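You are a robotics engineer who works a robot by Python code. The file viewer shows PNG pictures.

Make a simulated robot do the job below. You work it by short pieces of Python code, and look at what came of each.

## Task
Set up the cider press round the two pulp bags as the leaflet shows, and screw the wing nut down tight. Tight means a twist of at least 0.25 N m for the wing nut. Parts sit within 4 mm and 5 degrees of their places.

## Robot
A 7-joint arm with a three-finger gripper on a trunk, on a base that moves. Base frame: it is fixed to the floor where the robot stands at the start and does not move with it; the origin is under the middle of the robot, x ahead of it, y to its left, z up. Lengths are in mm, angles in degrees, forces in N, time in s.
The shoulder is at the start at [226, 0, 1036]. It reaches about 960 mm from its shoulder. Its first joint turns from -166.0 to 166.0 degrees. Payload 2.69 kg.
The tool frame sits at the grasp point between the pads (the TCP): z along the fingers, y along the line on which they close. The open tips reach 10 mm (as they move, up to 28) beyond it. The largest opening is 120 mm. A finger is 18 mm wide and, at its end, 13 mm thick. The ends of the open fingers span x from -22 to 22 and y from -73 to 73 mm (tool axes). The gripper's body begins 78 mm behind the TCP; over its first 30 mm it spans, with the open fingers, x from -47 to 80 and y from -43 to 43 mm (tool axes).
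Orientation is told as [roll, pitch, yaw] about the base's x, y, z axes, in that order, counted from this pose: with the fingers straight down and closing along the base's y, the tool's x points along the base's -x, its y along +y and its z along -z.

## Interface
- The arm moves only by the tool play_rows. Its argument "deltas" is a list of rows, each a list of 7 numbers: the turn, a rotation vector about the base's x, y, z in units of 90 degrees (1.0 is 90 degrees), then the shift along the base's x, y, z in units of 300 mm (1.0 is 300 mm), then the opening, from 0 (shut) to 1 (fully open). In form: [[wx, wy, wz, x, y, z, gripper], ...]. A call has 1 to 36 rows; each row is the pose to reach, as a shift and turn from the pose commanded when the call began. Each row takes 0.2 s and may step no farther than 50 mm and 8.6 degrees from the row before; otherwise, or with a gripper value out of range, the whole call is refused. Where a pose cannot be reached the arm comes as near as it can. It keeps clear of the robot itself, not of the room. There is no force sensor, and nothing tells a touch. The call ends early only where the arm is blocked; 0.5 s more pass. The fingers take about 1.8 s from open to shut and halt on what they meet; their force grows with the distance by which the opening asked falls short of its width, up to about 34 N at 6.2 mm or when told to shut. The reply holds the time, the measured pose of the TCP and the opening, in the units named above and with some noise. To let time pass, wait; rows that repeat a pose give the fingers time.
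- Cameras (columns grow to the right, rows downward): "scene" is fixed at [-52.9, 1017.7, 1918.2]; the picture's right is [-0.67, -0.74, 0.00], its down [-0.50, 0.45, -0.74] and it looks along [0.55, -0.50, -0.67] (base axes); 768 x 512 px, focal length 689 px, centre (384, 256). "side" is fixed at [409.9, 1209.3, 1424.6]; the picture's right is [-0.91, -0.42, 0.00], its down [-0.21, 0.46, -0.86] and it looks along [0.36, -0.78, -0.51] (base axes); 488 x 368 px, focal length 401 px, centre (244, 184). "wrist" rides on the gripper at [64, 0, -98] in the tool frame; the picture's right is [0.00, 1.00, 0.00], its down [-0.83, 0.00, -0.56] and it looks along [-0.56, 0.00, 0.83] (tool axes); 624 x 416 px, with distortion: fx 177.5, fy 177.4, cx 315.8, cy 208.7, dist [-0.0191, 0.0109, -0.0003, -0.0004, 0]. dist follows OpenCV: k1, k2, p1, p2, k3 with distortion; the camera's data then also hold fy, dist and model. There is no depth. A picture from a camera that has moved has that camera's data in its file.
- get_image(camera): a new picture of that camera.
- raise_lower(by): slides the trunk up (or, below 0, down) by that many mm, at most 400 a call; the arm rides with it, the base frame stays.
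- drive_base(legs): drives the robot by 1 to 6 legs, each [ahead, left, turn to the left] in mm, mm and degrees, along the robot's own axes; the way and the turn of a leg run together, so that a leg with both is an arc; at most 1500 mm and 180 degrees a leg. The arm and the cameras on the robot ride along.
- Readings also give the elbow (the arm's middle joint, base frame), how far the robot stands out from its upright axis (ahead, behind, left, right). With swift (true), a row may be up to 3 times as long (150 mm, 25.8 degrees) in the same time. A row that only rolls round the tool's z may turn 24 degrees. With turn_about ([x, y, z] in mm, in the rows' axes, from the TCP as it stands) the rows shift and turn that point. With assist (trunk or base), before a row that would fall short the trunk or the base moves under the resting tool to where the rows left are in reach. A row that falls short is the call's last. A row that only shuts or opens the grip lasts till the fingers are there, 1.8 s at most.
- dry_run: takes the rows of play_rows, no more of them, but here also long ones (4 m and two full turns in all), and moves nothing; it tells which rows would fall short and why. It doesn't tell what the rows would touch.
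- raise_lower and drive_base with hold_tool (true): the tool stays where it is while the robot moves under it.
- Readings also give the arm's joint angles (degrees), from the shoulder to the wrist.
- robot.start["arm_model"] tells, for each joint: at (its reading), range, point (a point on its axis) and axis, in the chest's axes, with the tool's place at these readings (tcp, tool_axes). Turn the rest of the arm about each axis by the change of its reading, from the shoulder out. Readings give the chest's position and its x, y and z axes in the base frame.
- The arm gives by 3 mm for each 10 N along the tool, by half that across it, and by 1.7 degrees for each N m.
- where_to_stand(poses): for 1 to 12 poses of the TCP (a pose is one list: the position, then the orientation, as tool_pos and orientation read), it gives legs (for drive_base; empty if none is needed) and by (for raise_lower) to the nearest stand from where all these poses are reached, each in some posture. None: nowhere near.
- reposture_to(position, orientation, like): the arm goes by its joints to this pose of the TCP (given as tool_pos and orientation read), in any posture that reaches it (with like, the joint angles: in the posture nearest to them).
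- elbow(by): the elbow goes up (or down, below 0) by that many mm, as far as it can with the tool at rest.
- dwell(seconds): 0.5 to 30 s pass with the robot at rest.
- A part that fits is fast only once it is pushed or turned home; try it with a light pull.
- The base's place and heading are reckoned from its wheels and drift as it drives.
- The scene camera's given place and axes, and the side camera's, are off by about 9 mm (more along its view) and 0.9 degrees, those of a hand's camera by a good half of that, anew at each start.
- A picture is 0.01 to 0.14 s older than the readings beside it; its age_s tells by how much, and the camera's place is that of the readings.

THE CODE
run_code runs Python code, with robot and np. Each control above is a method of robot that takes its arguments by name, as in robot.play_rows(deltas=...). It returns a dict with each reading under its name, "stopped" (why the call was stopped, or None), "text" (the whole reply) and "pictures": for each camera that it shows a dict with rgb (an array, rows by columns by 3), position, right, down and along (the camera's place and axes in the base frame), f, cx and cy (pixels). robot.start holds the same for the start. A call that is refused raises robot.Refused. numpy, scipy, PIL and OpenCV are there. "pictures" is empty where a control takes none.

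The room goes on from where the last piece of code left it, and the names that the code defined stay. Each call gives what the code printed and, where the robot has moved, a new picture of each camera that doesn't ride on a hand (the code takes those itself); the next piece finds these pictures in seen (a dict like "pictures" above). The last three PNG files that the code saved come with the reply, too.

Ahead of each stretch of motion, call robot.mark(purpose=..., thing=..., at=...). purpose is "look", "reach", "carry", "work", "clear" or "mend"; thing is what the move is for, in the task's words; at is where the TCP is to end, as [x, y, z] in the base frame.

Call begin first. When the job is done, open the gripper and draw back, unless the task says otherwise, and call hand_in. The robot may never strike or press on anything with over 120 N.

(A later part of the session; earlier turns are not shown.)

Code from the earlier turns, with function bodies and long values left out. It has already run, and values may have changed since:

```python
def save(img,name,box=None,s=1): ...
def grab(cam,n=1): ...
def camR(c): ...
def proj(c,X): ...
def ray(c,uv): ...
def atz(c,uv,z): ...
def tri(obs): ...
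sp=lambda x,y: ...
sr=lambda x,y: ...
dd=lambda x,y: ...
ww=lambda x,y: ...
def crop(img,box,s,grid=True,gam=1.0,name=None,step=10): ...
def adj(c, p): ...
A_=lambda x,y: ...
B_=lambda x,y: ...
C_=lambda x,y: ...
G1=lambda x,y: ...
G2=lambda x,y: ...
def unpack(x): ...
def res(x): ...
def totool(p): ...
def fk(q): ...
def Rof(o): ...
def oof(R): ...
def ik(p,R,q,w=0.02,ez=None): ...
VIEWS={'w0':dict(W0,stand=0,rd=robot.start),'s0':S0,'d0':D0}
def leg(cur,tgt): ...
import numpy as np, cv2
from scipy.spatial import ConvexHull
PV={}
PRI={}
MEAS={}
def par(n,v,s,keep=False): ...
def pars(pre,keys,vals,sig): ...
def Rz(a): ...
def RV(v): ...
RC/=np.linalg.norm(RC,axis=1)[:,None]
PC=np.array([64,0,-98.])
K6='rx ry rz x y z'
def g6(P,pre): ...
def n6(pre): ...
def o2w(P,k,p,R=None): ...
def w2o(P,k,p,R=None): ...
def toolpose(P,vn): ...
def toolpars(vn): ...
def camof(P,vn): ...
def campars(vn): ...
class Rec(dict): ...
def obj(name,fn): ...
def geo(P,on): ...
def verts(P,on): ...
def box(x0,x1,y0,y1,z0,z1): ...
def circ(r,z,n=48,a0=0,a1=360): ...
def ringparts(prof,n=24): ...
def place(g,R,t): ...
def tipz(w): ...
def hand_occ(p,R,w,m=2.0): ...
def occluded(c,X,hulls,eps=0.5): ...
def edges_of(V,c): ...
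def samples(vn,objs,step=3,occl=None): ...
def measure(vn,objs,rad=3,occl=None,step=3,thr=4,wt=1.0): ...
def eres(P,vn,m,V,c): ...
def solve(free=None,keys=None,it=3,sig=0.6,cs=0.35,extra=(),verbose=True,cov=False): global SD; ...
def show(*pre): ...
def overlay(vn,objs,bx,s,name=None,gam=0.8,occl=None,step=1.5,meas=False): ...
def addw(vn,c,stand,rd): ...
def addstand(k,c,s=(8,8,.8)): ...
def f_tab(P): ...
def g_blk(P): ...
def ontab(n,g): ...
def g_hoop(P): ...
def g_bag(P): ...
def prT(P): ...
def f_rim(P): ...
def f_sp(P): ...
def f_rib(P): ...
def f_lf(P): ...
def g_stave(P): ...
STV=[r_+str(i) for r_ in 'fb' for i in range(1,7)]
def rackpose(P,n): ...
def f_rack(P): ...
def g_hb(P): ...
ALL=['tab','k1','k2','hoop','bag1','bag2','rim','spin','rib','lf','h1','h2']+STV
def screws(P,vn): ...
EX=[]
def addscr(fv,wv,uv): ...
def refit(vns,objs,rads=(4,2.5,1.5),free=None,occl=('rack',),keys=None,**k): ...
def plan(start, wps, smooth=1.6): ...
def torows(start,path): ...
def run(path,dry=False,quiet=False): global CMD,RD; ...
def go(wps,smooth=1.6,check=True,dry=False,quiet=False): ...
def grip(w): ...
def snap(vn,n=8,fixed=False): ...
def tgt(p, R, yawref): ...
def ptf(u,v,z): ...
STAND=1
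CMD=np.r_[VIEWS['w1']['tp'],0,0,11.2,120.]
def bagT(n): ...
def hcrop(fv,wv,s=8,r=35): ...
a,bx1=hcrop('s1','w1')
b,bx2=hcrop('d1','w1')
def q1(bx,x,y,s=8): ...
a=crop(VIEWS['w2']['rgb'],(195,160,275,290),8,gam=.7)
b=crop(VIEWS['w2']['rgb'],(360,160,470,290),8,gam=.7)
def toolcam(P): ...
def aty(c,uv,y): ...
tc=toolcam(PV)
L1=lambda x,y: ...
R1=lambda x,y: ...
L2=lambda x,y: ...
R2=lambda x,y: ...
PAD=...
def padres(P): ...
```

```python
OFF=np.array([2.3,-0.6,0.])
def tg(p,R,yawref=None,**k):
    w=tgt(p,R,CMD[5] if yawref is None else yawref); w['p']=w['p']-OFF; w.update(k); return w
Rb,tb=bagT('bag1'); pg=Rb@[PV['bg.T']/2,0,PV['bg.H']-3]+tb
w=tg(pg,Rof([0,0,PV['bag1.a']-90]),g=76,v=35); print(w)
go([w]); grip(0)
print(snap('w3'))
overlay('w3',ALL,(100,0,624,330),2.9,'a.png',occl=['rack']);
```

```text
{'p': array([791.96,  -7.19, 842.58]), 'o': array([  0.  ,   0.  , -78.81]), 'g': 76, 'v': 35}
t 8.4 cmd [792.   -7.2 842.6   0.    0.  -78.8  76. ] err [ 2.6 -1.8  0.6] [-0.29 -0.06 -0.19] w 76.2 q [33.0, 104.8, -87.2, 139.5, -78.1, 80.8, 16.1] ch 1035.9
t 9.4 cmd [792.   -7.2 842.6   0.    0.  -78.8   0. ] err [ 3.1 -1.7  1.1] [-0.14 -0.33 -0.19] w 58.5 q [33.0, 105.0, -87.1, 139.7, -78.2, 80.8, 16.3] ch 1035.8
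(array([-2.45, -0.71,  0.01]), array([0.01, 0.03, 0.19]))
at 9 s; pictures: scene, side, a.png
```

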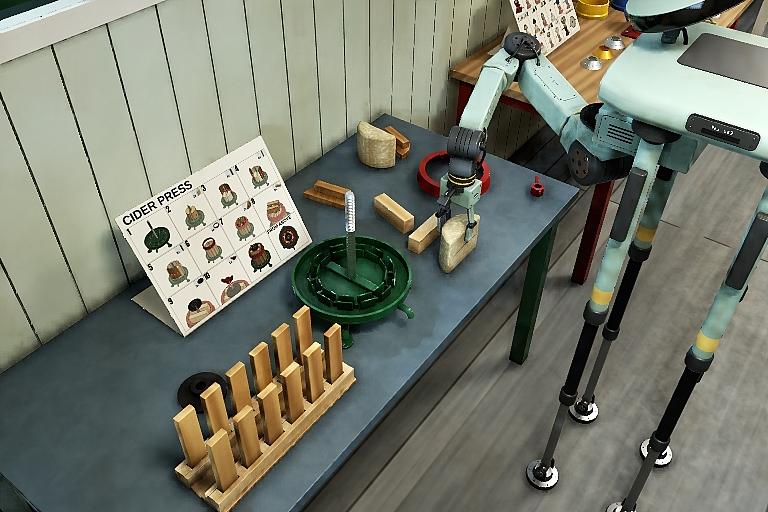

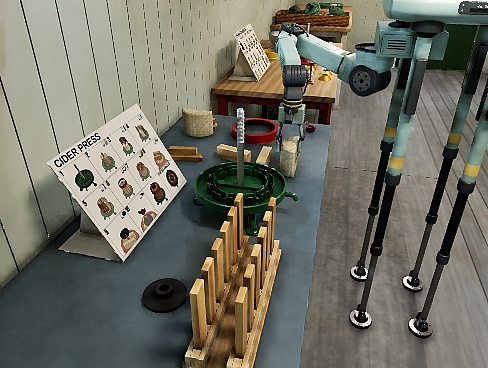

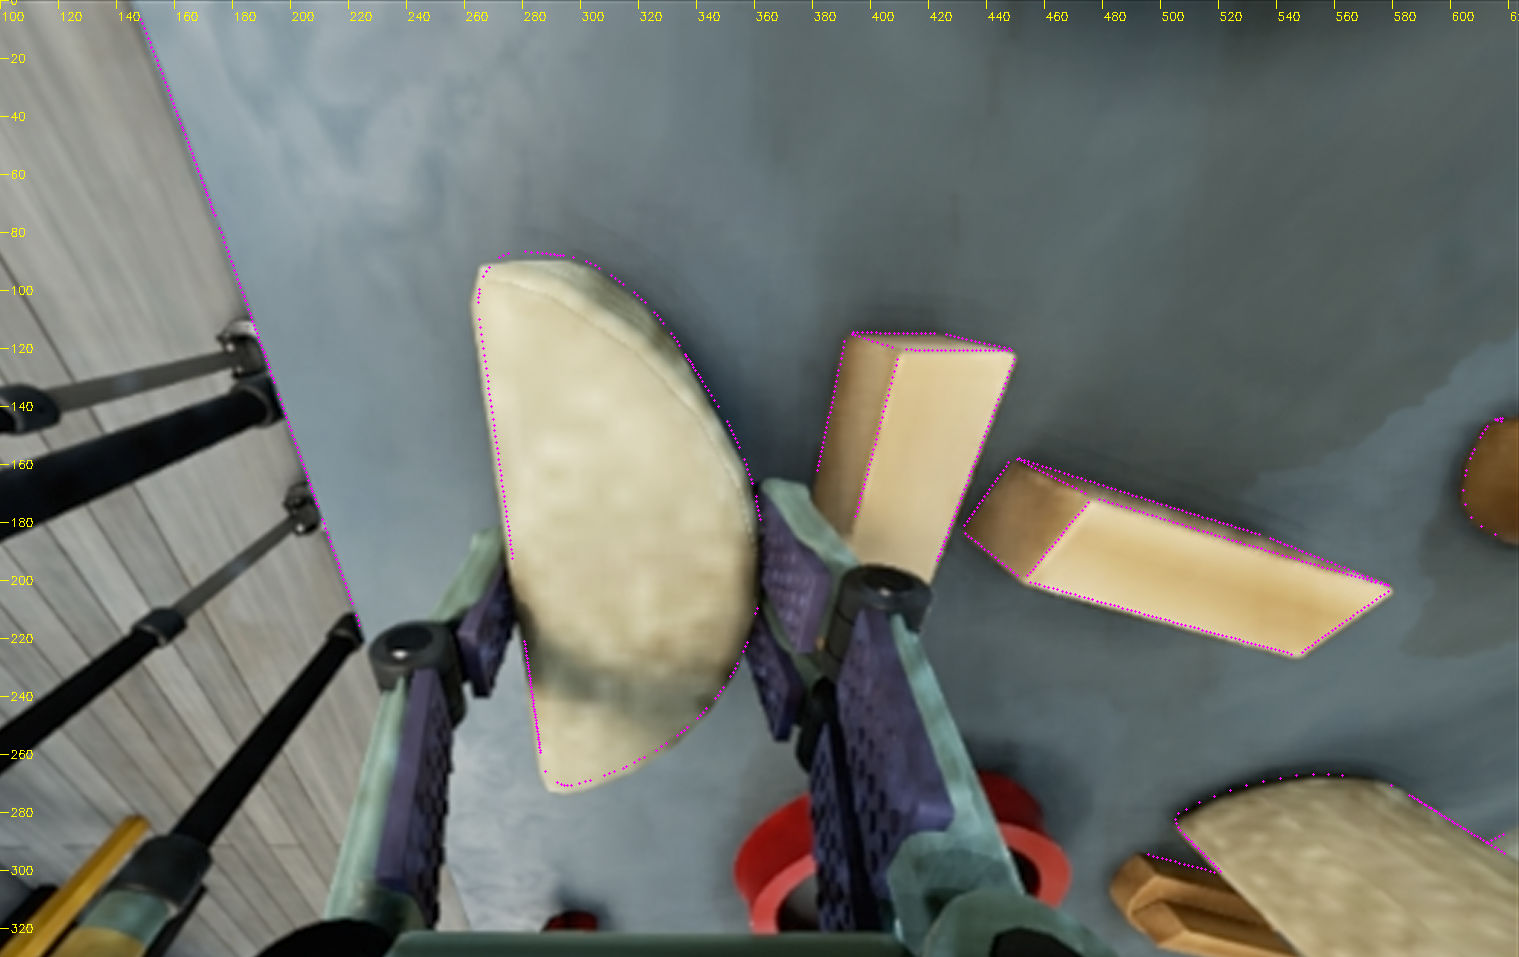

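```python
src3=r'''
def hand_parts(w):
    out=hand_occ(np.zeros(3),np.eye(3),w,0)[:-1]
    out+=[box(-27,27,-44,44,-140,-78),box(-47,0,-30,30,-135,-90),box(25,84,-22,22,-140,-95),np.vstack([circ(40,-140,12),circ(45,-200,12)]),np.vstack([circ(62,-200,12),circ(62,-285,12)])]
    return out
def dense(V,st=4):
    h=ConvexHull(V); E={tuple(sorted((s[i],s[(i+1)%3]))) for s in h.simplices for i in range(3)}; out=[V]
    for i,j in E:
        n=int(np.linalg.norm(V[i]-V[j])/st)
        if n>1: out.append(np.linspace(V[i],V[j],n+1)[1:-1])
    return np.vstack(out),h.equations
def clearance(path,held,objs,w=None,sub=3,hand=True):
    obs=[]
    for on in objs:
        a,b,o=geo(PV,on); obs+=[(on,)+dense(x) for x in list(a)+list(o)]
    full=np.vstack([CMD,path]); full=np.array([np.interp(np.linspace(0,len(full)-1,(len(full)-1)*sub+1),np.arange(len(full)),full[:,j]) for j in range(7)]).T
    best={}; hd=[('held',)+dense(x) for x in held]; cache={}
    for i,q in enumerate(full):
        p,R=o2w(PV,STAND,q[:3]+OFF,Rof(q[3:6])); ww_=round(q[6] if w is None else w)
        if ww_ not in cache: cache[ww_]=[('hand',)+dense(x) for x in hand_parts(ww_)] if hand else []
        for tag,Pp,eq in cache[ww_]+hd:
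            Pw=Pp@R.T+p; lo,hi=Pw.min(0)-40,Pw.max(0)+40
            for on,Po,eo in obs:
                if (Po.max(0)<lo).any() or (Po.min(0)>hi).any(): continue
                d=min((Pw@eo[:,:3].T+eo[:,3]).max(1).min(),(((Po-p)@R)@eq[:,:3].T+eq[:,3]).max(1).min())
                if d<best.get((tag,on),(30,))[0]: best[(tag,on)]=(round(float(d),1),round(i/sub,1))
    return best
def heldobj(n,gfn,R0,p0,sig=(1.5,1.5,1.5,2,2,2)):
    # part held in the hand: pose in the tool frame = nominal (R0,p0) with corrections
    pars(n,K6,[0]*6,sig); HELD[n]=(gfn,R0,p0)
def inhand(P,n):
    g,R0,p0=HELD[n]; e=g6(P,n); Q=RV(e[:3]); return Q@R0,Q@p0+e[3:]
def heldview(n,vn):
    def f(P):
        R,p=inhand(P,n); tp,tR=toolpose(P,vn); return place(HELD[n][0](P),tR@R,tR@p+tp)
    obj(n+'@'+vn,f); return n+'@'+vn
def toolfor(n,Rw,pw):
    R,p=inhand(PV,n); tR=Rw@R.T; return pw-tR@p,tR
def heldparts(n):
    g=place(HELD[n][0](PV),*inhand(PV,n)); return g.get('parts',[])+g.get('occ',[])
'''
open('lib3.py','w').write(src3); exec(src3); HELD={}
measure('w3',['tab','k1','k2','hoop','bag2'],1.5,occl=['bag1']); solve(extra=EX,cs=.4); show('w3','mnt','tab')
tp,tR=toolpose(PV,'w3'); Rb,tb=bagT('bag1'); print(tR.T@Rb,tR.T@(tb-tp))
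heldobj('hb1',g_bag,tR.T@Rb,tR.T@(tb-tp))
def bagpose(side,lean,dv=0,dz=0):
    # side -1: right pocket. lean outward about the rounded bottom edge of the curved side
    Rp,t=prT(PV); R0=Rp@Rz(90*side); d=PV['bg.R']-PV['bg.T']; e=PV['bg.e']
    piv=np.array([PV['bg.T']-e,0,e]); Q=RV([0,lean,0]); o=np.array([d+dv,0,PV['pr.zf']+dz])+piv-Q@piv
    return R0@Q,R0@o+t
p,R=toolfor('hb1',*bagpose(-1,10,8,48)); wh=tg(p,R,-170); print(wh)
wps=[dict(p=CMD[:3]+[0,0,60]),dict(p=CMD[:3]+[10,50,122],o=CMD[3:6]+[0,0,-15]),wh]
path=plan(CMD,wps); print(len(path),clearance(path,heldparts('hb1'),['spin','rim','k2','lf'],w=59))
robot.mark(purpose='carry',thing='pulp bag',at=list(map(float,p-[0,0,48])))
go(wps); print(snap('w4',fixed=True))
overlay('w4',['rim','spin','rib',heldview('hb1','w4')],(100,0,560,330),3.3,'a.png',gam=.6);
```

```text
n 5571 med 0.147
w3 rx=0.02(0.09) ry=0.04(0.07) rz=-0.01(0.07) x=-0.11(0.40) y=0.47(0.42) z=-0.04(0.41)
mnt rx=-0.27(0.08) ry=0.46(0.10) rz=0.17(0.07) x=3.52(0.38) y=-1.48(0.25) z=-0.71(0.71)
tab x=751.91(1.20) y=-498.58(1.21) a=11.25(0.11) z=738.98(0.83) d=697.23(1.34)
[[ 0.  1. -0.]
 [ 1. -0.  0.]
 [ 0. -0. -1.]] [  0.83 -29.08 104.55]
{'p': array([856.07, 218.15, 964.15]), 'o': array([  -9.75,   -0.18, -169.02])}
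14 {('hand', 'spin'): (8.3, 14.0), ('held', 'spin'): (12.8, 14.0)}
t 12.6 cmd [ 856.1  218.1  964.2   -9.8   -0.2 -169.     0. ] err [ 3.5 -1.9 -1.6] [-0.31  0.27 -0.38] w 58.5 q [5.6, 108.4, -82.6, 96.9, -71.0, 85.3, 93.8] ch 1036.6
(array([-0.96, -0.17,  2.02]), array([-0.  , -0.16,  0.29]))
at 13 s; pictures: scene, side, a.png
```

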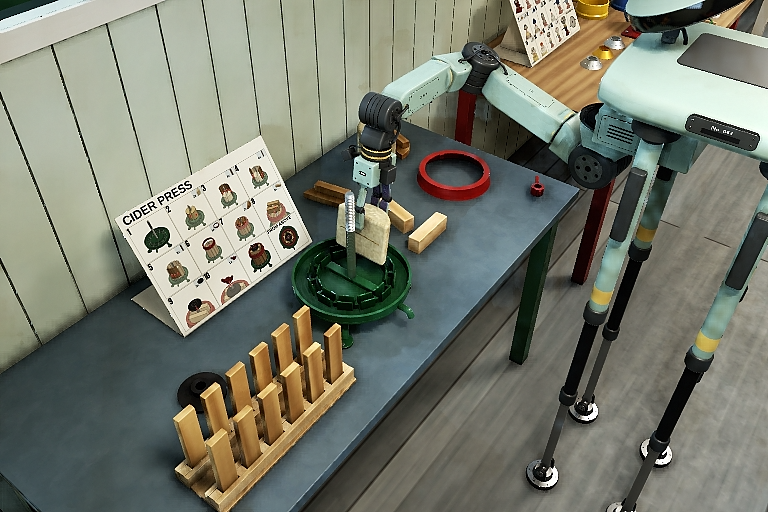

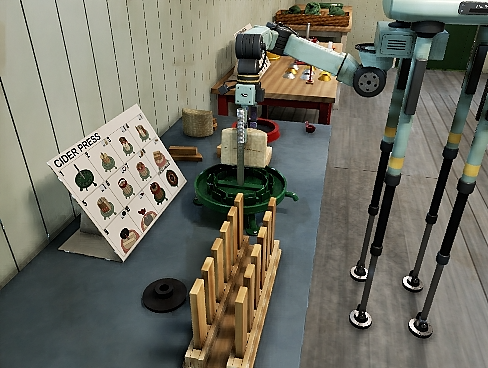

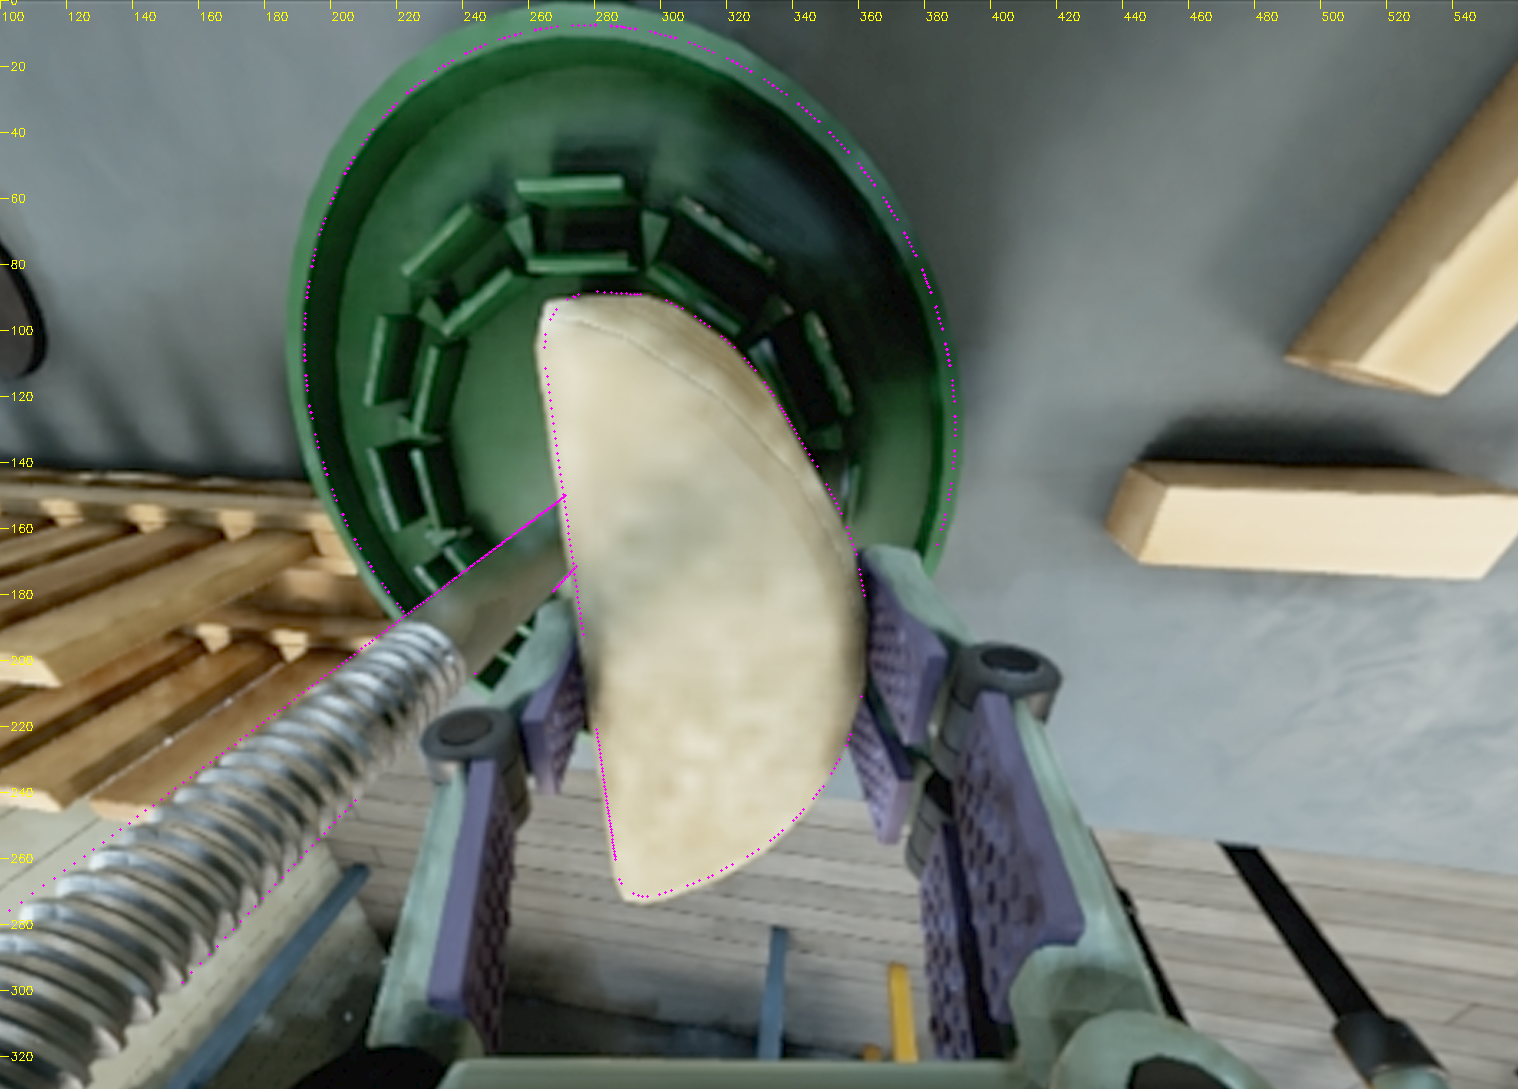

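```python
VIEWS['w4']['rgb']=grab('wrist',24)['rgb']
crop(VIEWS['w4']['rgb'],(195,30,375,190),8,gam=.55,name='a.png')
def topview(vn,z,r=150,s=4,gam=.55,c0=(0,0)):
    g=(np.arange(int(2*r*s))+.5)/s-r; Vv,U=np.meshgrid(-g+c0[1],-g+c0[0]); Rp,t=prT(PV)
    Xw=np.c_[U.ravel(),Vv.ravel(),np.full(U.size,z)]@Rp.T+t; uv=proj(camof(PV,vn),Xw).astype(np.float32)-.5
    im=cv2.remap(VIEWS[vn]['rgb'],uv[:,0].reshape(U.shape),uv[:,1].reshape(U.shape),cv2.INTER_CUBIC); return (255*(im/255.)**gam).astype(np.uint8)
def deco(im,r,s,rs=(80,100)):
    im=np.ascontiguousarray(im); c=int(r*s)
    for a in range(0,360,30):
        for rr in np.arange(60,125,5): cv2.circle(im,(int(c-rr*s*np.sin(np.radians(a))),int(c-rr*s*np.cos(np.radians(a)))),1,(255,0,255),-1)
    for rr in rs:
        for a in range(0,360,3): cv2.circle(im,(int(c-rr*s*np.sin(np.radians(a))),int(c-rr*s*np.cos(np.radians(a)))),1,(255,255,0),-1)
    return im
save(np.vstack([np.hstack([deco(topview(v,830,120,3),120,3) for v in vs]) for vs in(('w4','w1'),('s0','d0'))]),'b.png')
```

```text
at 13 s; pictures: a.png, b.png
```

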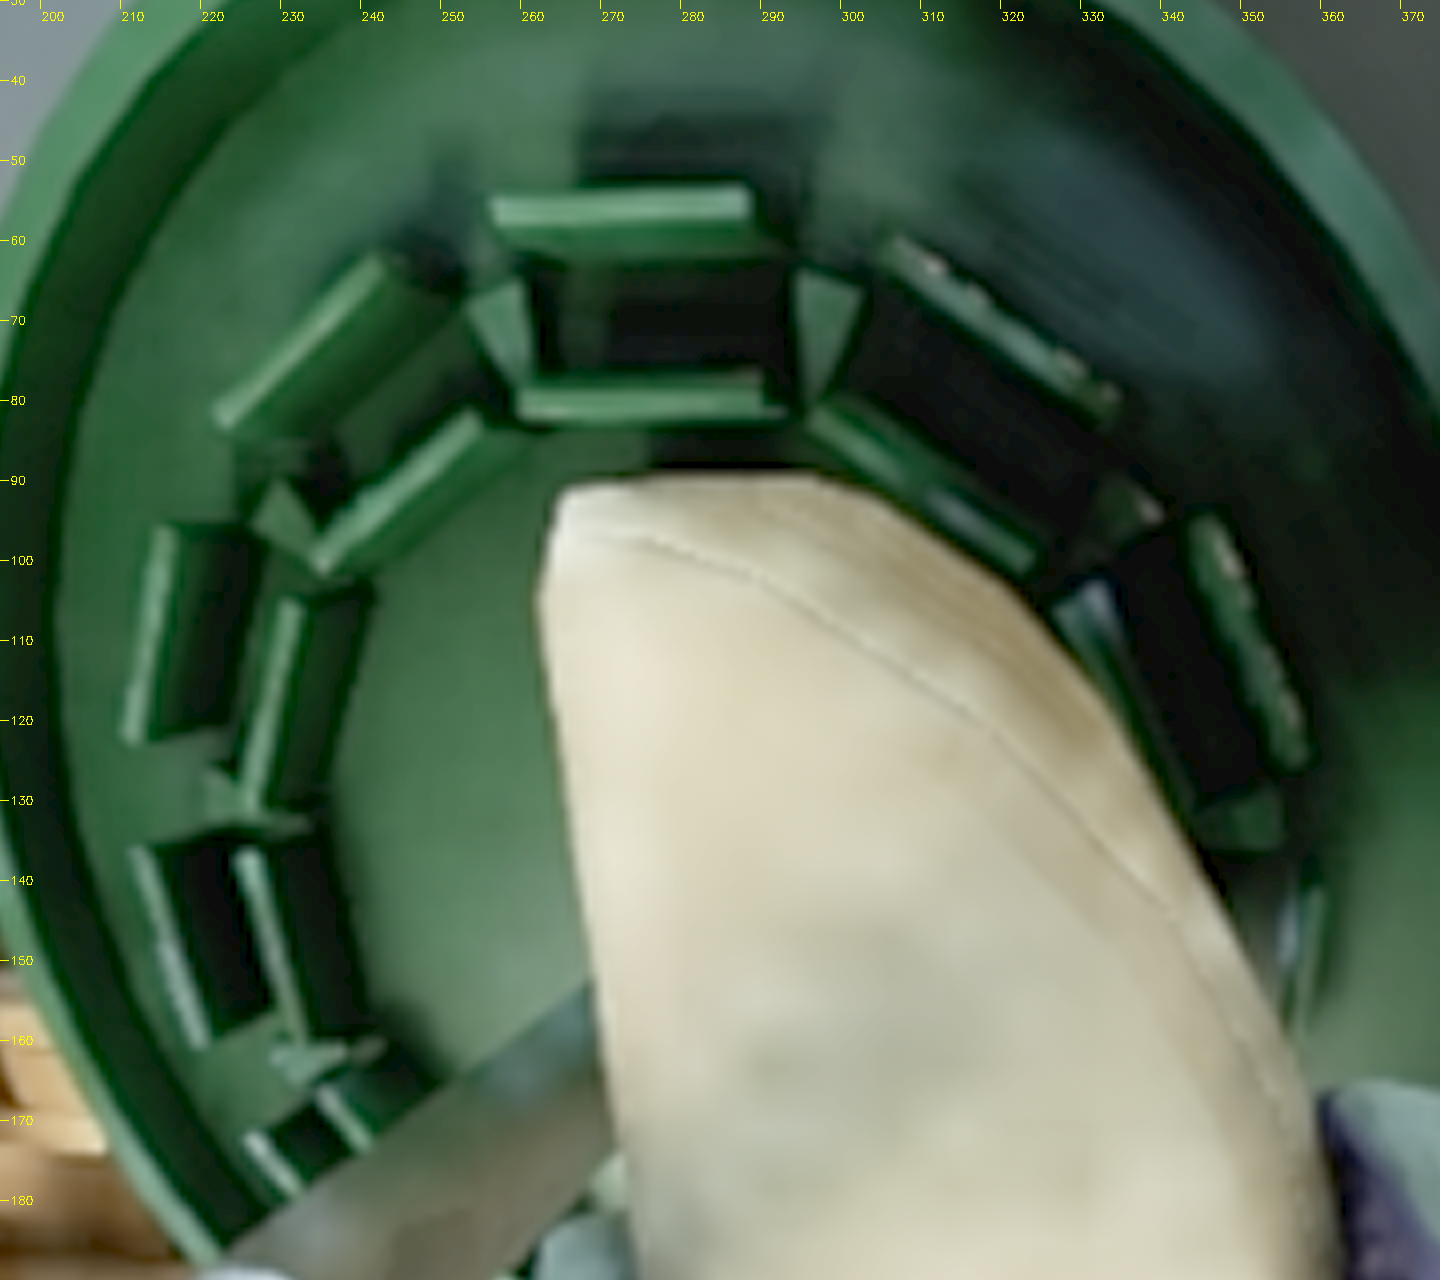

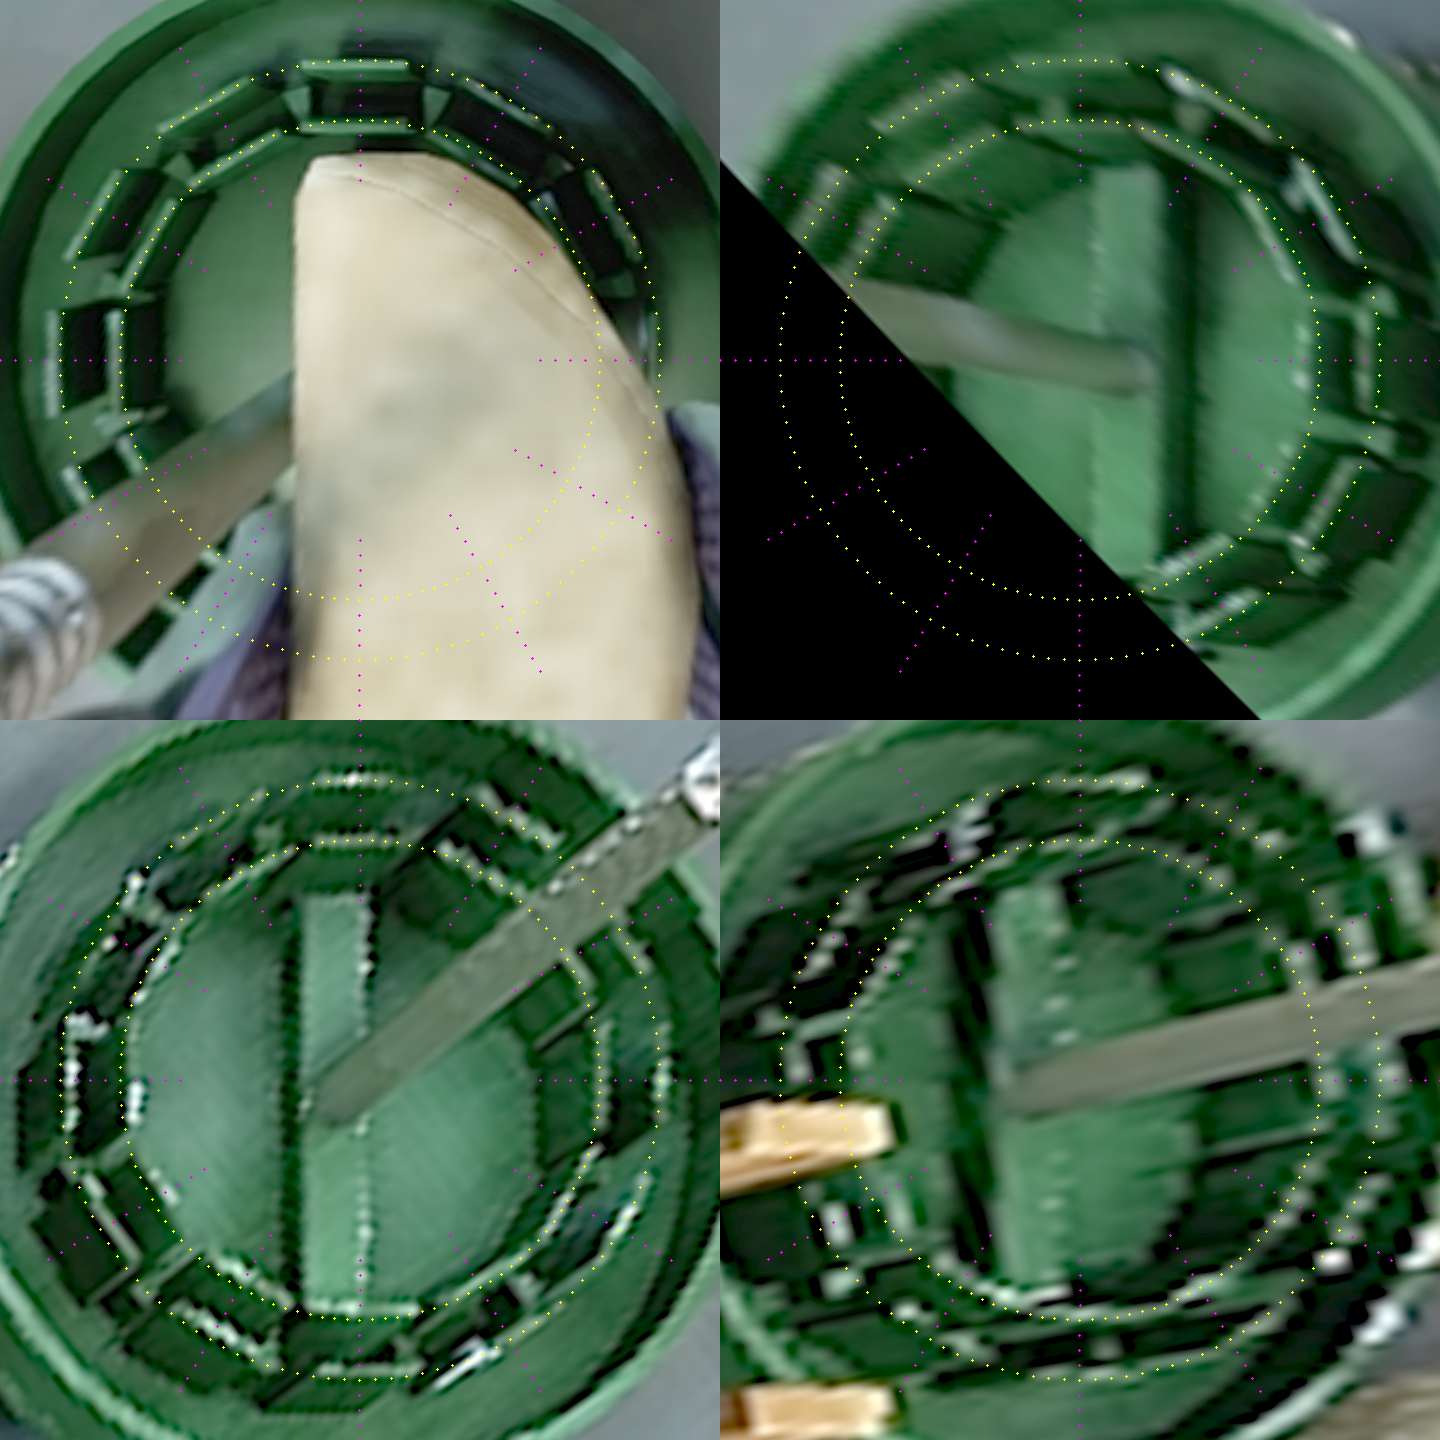

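```python
s_=open('lib.py').read()
s_=s_.replace("a,b,o=geo(PV,on); hulls+=[ConvexHull(x).equations for x in list(a)+list(o)]","a,b,o=geo(PV,on); hulls+=[ConvexHull(x).equations for x in ([] if on in NOOCC else list(a))+list(o)]")
i0=s_.index('def samples'); i1=s_.index('def measure'); exec(s_[i0:i1]); open('lib.py','w').write(s_)
NOOCC={'pan'}
pars('pan','R r z R2 z2',[134,3.5,822,133,802],[3,1.5,3,4,6])
def f_pan(P):
    vs=[circ(P['pan.R']+P['pan.r']*np.cos(a),P['pan.z']+P['pan.r']*np.sin(a),72)[:-1] for a in np.radians([-60,-30,0,30,60,90])]+[circ(P['pan.R2'],P['pan.z2'],72)[:-1]]
    R_,r_,z_=P['pan.R'],P['pan.r'],P['pan.z']
    return place(dict(parts=[np.vstack(vs)],occ=ringparts([(R_-r_+1,z_+r_-1),(R_+r_-3,z_+r_-1),(R_-2,z_-18),(R_-r_+1,z_-18)])),*prT(P))
obj('pan',f_pan)
pars('so','ri ro zt li lo zw w0 w1 ww',[76.3,100.3,833.5,17,17.5,826,83,95,4.2],[2,2,3,2,2,4,3,3,1.5])
def f_so(P):
    ri,ro,zt,li,lo,zw,w0,w1,ww_=[P['so.'+k] for k in'ri ro zt li lo zw w0 w1 ww'.split()]; zf=P['pr.zf']; cv=[]; oc=[]
    for k in range(12):
        Q=Rz(30*k).T; Q2=Rz(30*k+15).T
        cv+=[np.array([[ri+3,-li,zt],[ri,-li,zt],[ri,li,zt],[ri+3,li,zt]])@Q,np.array([[ro-3,-lo,zt],[ro,-lo,zt],[ro,lo,zt],[ro-3,lo,zt]])@Q,np.array([[w0,-1,zw],[w1,-ww_,zw],[w1,ww_,zw],[w0,1,zw]])@Q2]
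        oc+=[box(ri+.3,ri+4,-li,li,zf,zt-.3)@Q,box(ro-4,ro-.3,-lo,lo,zf,zt-.3)@Q]
    return place(dict(curves=cv,occ=oc),*prT(P))
obj('so',f_so)
def f_sp(P): r=P['pr.rs']; return place(dict(parts=[np.vstack([circ(r,P['pr.zrib'],24)[:-1],circ(r,P['pr.zth'],24)[:-1]])],occ=[np.vstack([circ(r,P['pr.zth'],12)[:-1],circ(r,P['pr.zs'],12)[:-1]])]),*prT(P))
par('pr.zth',948,5); obj('spin',f_sp)
for k in [k for k in MEAS if k[1] in('rim','spin')]: del MEAS[k]
ALL=[o for o in ALL if o!='rim']+['pan']
PV['pr.rs']=9.5
H4=heldview('hb1','w4'); VIEWS['w4']['mask']=[(360,215,624,330)]
for rad in(3,2,1.5):
    for vn in('s0','d0','w0','w1'): measure(vn,['pan','spin','rib'],rad,occl=['so','lf']+STV)
    measure('w4',['pan','spin','k1','k2',H4,'f1','b1','f2','b2'],rad,occl=['rack']); measure('w4',['so'],min(rad,2),occl=['spin',H4,'pan'],step=2,thr=3)
    measure('w1',['so'],1.2,occl=['spin','pan'],step=2,thr=3,wt=.5); measure('s0',['so'],1.0,occl=['spin','pan'],step=2,wt=.2)
    solve(extra=EX,cs=rad/4)
show('mnt','w4','st1','pr','pan','so','hb1','bg','tab')
overlay('w4',['pan','spin','so',H4],(180,0,400,220),6.5,'a.png',gam=.55);overlay('w1',['pan','spin','so','rib'],(490,70,624,220),8,'b.png',gam=.55);overlay('s0',['pan','spin','so','rib'],(285,215,425,335),9,'c.png',gam=.55,step=1);
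```

```text
n 6664 med 0.167
n 6649 med 0.158
n 6642 med 0.154
mnt rx=-0.30(0.08) ry=0.37(0.08) rz=0.18(0.07) x=3.74(0.34) y=-1.63(0.22) z=-0.77(0.64)
w4 rx=-0.10(0.07) ry=0.00(0.08) rz=0.02(0.06) x=0.21(0.46) y=-0.01(0.46) z=-0.86(0.34)
st1 x=-1.63(0.97) y=-3.35(1.14) a=0.29(0.11)
pr x=841.15(1.00) y=282.93(1.05) a=11.43(0.13) ro=134.18 ri=134.09 zr=823.61 zf=809.85(0.76) zrib=820.25(0.70) wrib=10.73(0.22) lrib=68.81(0.63) rs=10.13(0.14) zs=1055.00(5.00) zth=946.25(1.10)
pan R=133.52(1.16) r=4.27(1.19) z=818.89(0.90) R2=135.09(0.65) z2=803.31(1.10)
so ri=76.54(0.17) ro=99.63(0.20) zt=833.65(0.68) li=17.04(0.22) lo=16.78(0.20) zw=821.93(0.76) w0=82.45(1.21) w1=94.35(0.29) ww=4.46(0.34)
hb1 rx=-0.40(0.28) ry=-0.09(0.25) rz=-0.11(0.14) x=-0.36(0.39) y=-0.64(0.17) z=-1.61(0.67)
bg R=72.77(0.38) T=58.43(0.20) H=106.54(0.38) e=8.36(0.36)
tab x=751.91(1.18) y=-497.84(1.13) a=11.25(0.11) z=739.53(0.71) d=697.01(1.16)
at 13 s; pictures: a.png, b.png, c.png
```

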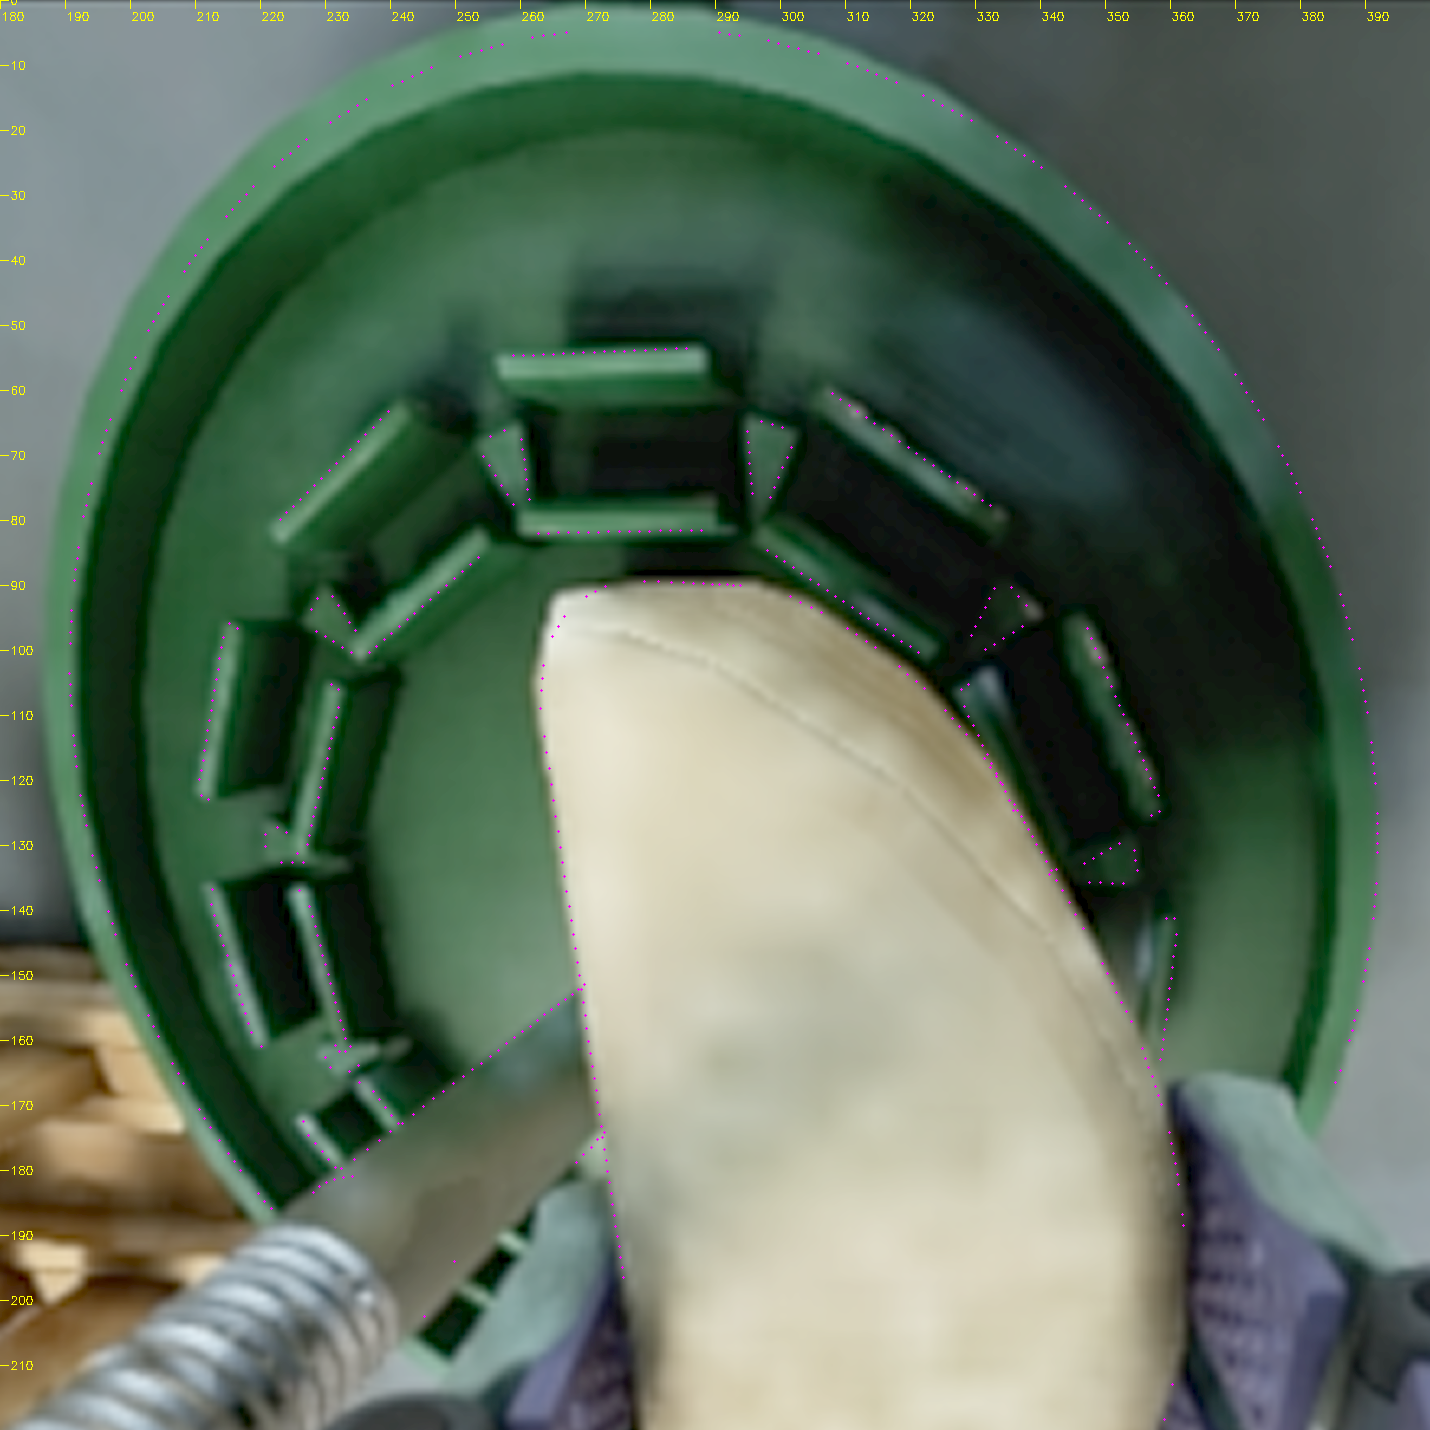

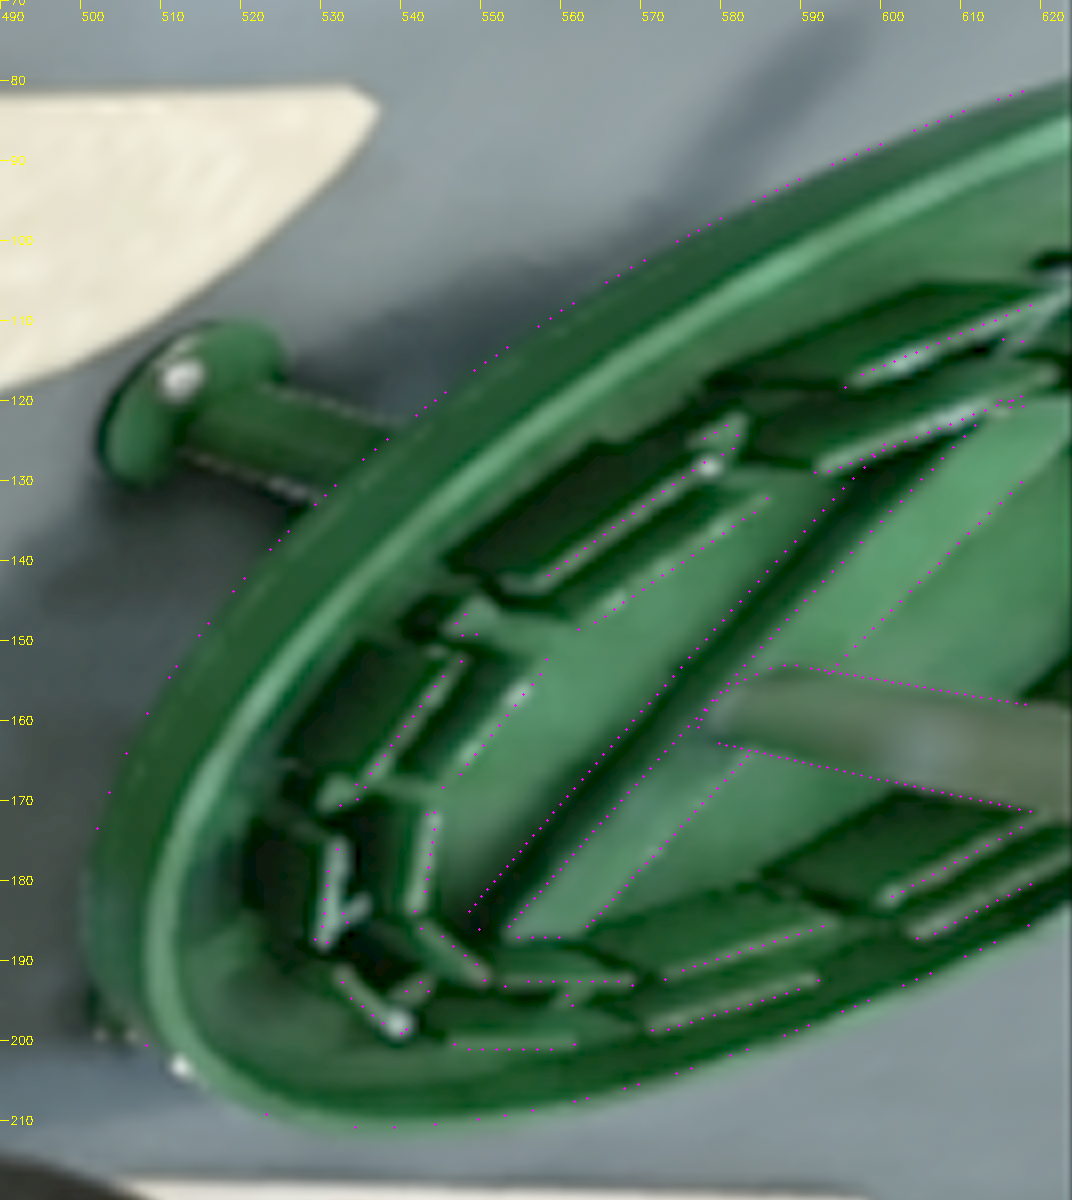

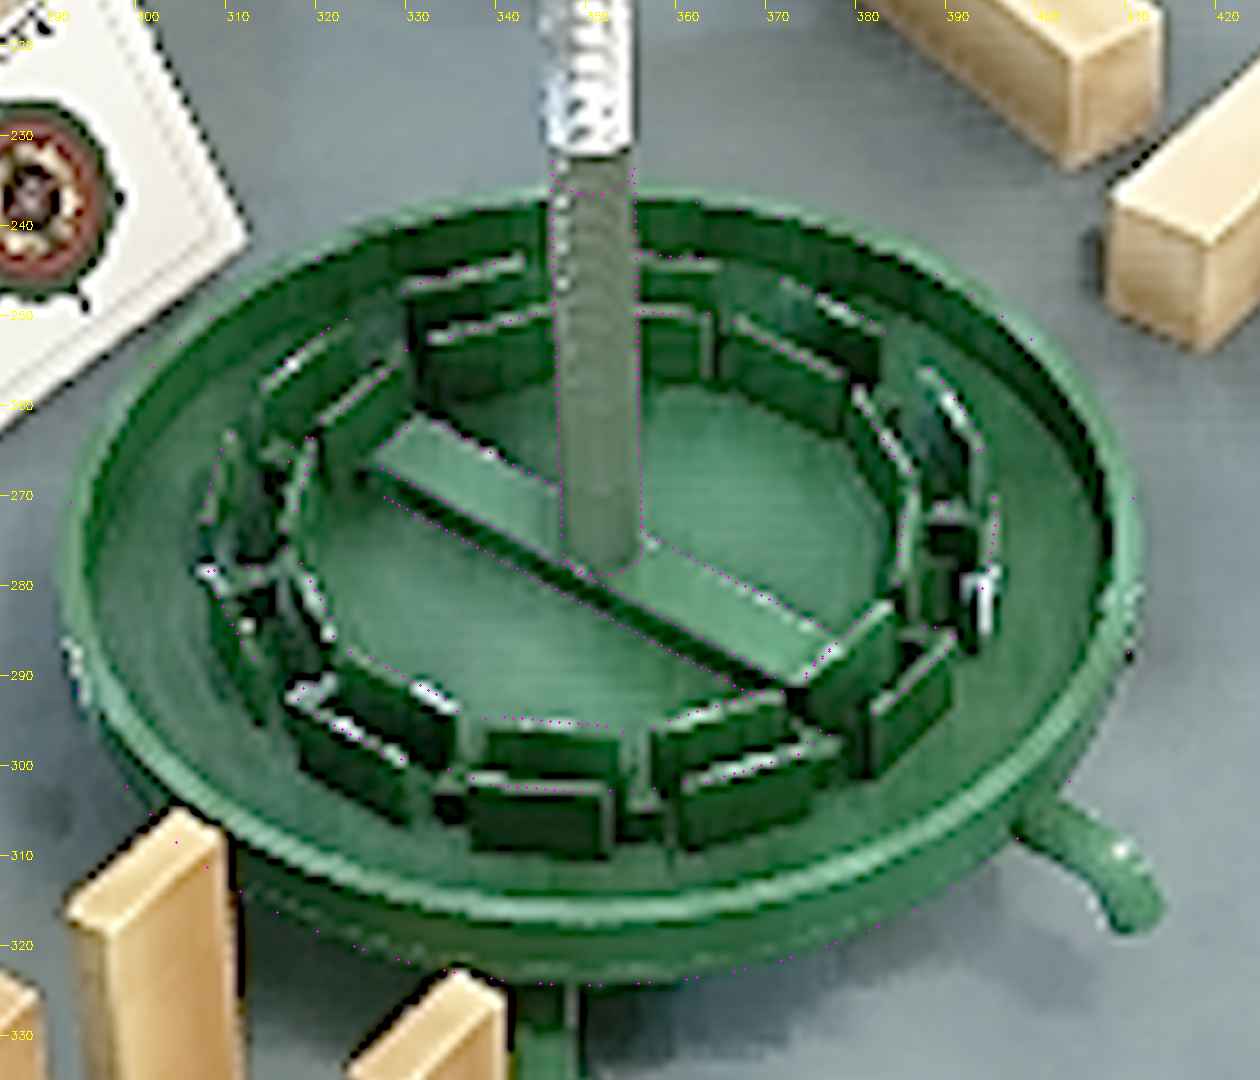

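```python
pars('pan','R r z R2 z2',[138,132,826,137,803],[2,2,3,3,5])
def f_pan(P):
    R_,r_,z_=P['pan.R'],P['pan.r'],P['pan.z']
    return place(dict(parts=[np.vstack([circ(R_,z_,72)[:-1],circ(P['pan.R2'],P['pan.z2'],72)[:-1]])],curves=[circ(r_,z_,72)],occ=ringparts([(r_+1.5,z_-.3),(R_-1,z_-.3),(R_-2,z_-20),(r_+1.5,z_-20)])),*prT(P))
obj('pan',f_pan)
pars('sb','ri ro zf',[76.5,99.6,812],[1.5,1.5,4])
def f_sb(P):
    ri,ro,zf=P['sb.ri'],P['sb.ro'],P['sb.zf']; cv=[]
    for k in range(12): Q=Rz(30*k).T; cv+=[np.array([[ri,-15,zf],[ri,15,zf]])@Q,np.array([[ro,-15,zf],[ro,15,zf]])@Q]
    return place(dict(curves=cv),*prT(P))
obj('sb',f_sb)
PV['pr.zth']=957; PRI['pr.zth']=(957,4)
for rad in(2,1.5,1.2):
    for vn in('s0','d0','w0','w1'): measure(vn,['pan','spin','rib'],rad,occl=['so','lf']+STV)
    measure('w4',['pan','spin','k1','k2',H4,'f1','b1','f2','b2'],rad,occl=['rack']); measure('w4',['so','sb'],min(rad,2),occl=['spin',H4,'pan'],step=2,thr=3)
    measure('w1',['so','sb'],1.2,occl=['spin','pan'],step=2,thr=3,wt=.5); measure('s0',['so','sb'],1.0,occl=['spin','pan'],step=2,wt=.3)
    solve(extra=EX,cs=rad/4)
show('mnt','w4','st1','pr','pan','so','sb','hb1','bg','tab')
overlay('w4',['pan','spin','so','sb',H4],(180,0,400,220),5,'a.png',gam=.55);overlay('w1',['pan','spin','so','sb','rib'],(490,70,624,220),7,'b.png',gam=.55);overlay('s0',['pan','spin','so','sb','rib'],(285,215,425,335),8,'c.png',gam=.55,step=1);
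print(toolpose(PV,'w4')[0],w2o(PV,1,toolpose(PV,'w4')[0])-CMD[:3], oof(w2o(PV,1,*toolpose(PV,'w4'))[1])-CMD[3:6])
```

```text
n 7231 med 0.152
n 7242 med 0.147
n 7191 med 0.142
mnt rx=-0.25(0.08) ry=0.31(0.08) rz=0.18(0.07) x=3.65(0.33) y=-1.61(0.22) z=-0.61(0.63)
w4 rx=-0.11(0.07) ry=0.07(0.07) rz=0.02(0.06) x=0.35(0.46) y=-0.05(0.45) z=-0.82(0.34)
st1 x=-1.61(0.96) y=-3.31(1.14) a=0.26(0.11)
pr x=841.28(0.99) y=283.19(1.04) a=11.28(0.14) ro=134.18 ri=134.09 zr=823.61 zf=809.87(0.75) zrib=820.30(0.68) wrib=10.70(0.23) lrib=68.71(0.66) rs=9.94(0.12) zs=1055.00(5.00) zth=958.93(0.65)
pan R=137.00(0.22) r=131.00(0.21) z=827.21(0.65) R2=135.29(0.55) z2=803.51(1.03)
so ri=76.34(0.16) ro=99.45(0.19) zt=833.06(0.66) li=16.96(0.21) lo=16.85(0.21) zw=821.43(0.75) w0=81.84(1.32) w1=94.11(0.28) ww=4.44(0.34)
sb ri=76.80(0.23) ro=99.44(0.24) zf=808.56(0.76)
hb1 rx=-0.40(0.28) ry=-0.07(0.25) rz=-0.07(0.14) x=-0.43(0.40) y=-0.57(0.18) z=-1.51(0.67)
bg R=72.49(0.40) T=58.34(0.21) H=106.57(0.39) e=8.10(0.38)
tab x=752.15(1.17) y=-498.18(1.11) a=11.26(0.11) z=739.35(0.70) d=697.23(1.12)
[855.53 215.   962.79] [ 3.4  -2.08 -1.36] [ 0.36 -0.33 -0.22]
at 13 s; pictures: a.png, b.png, c.png
```

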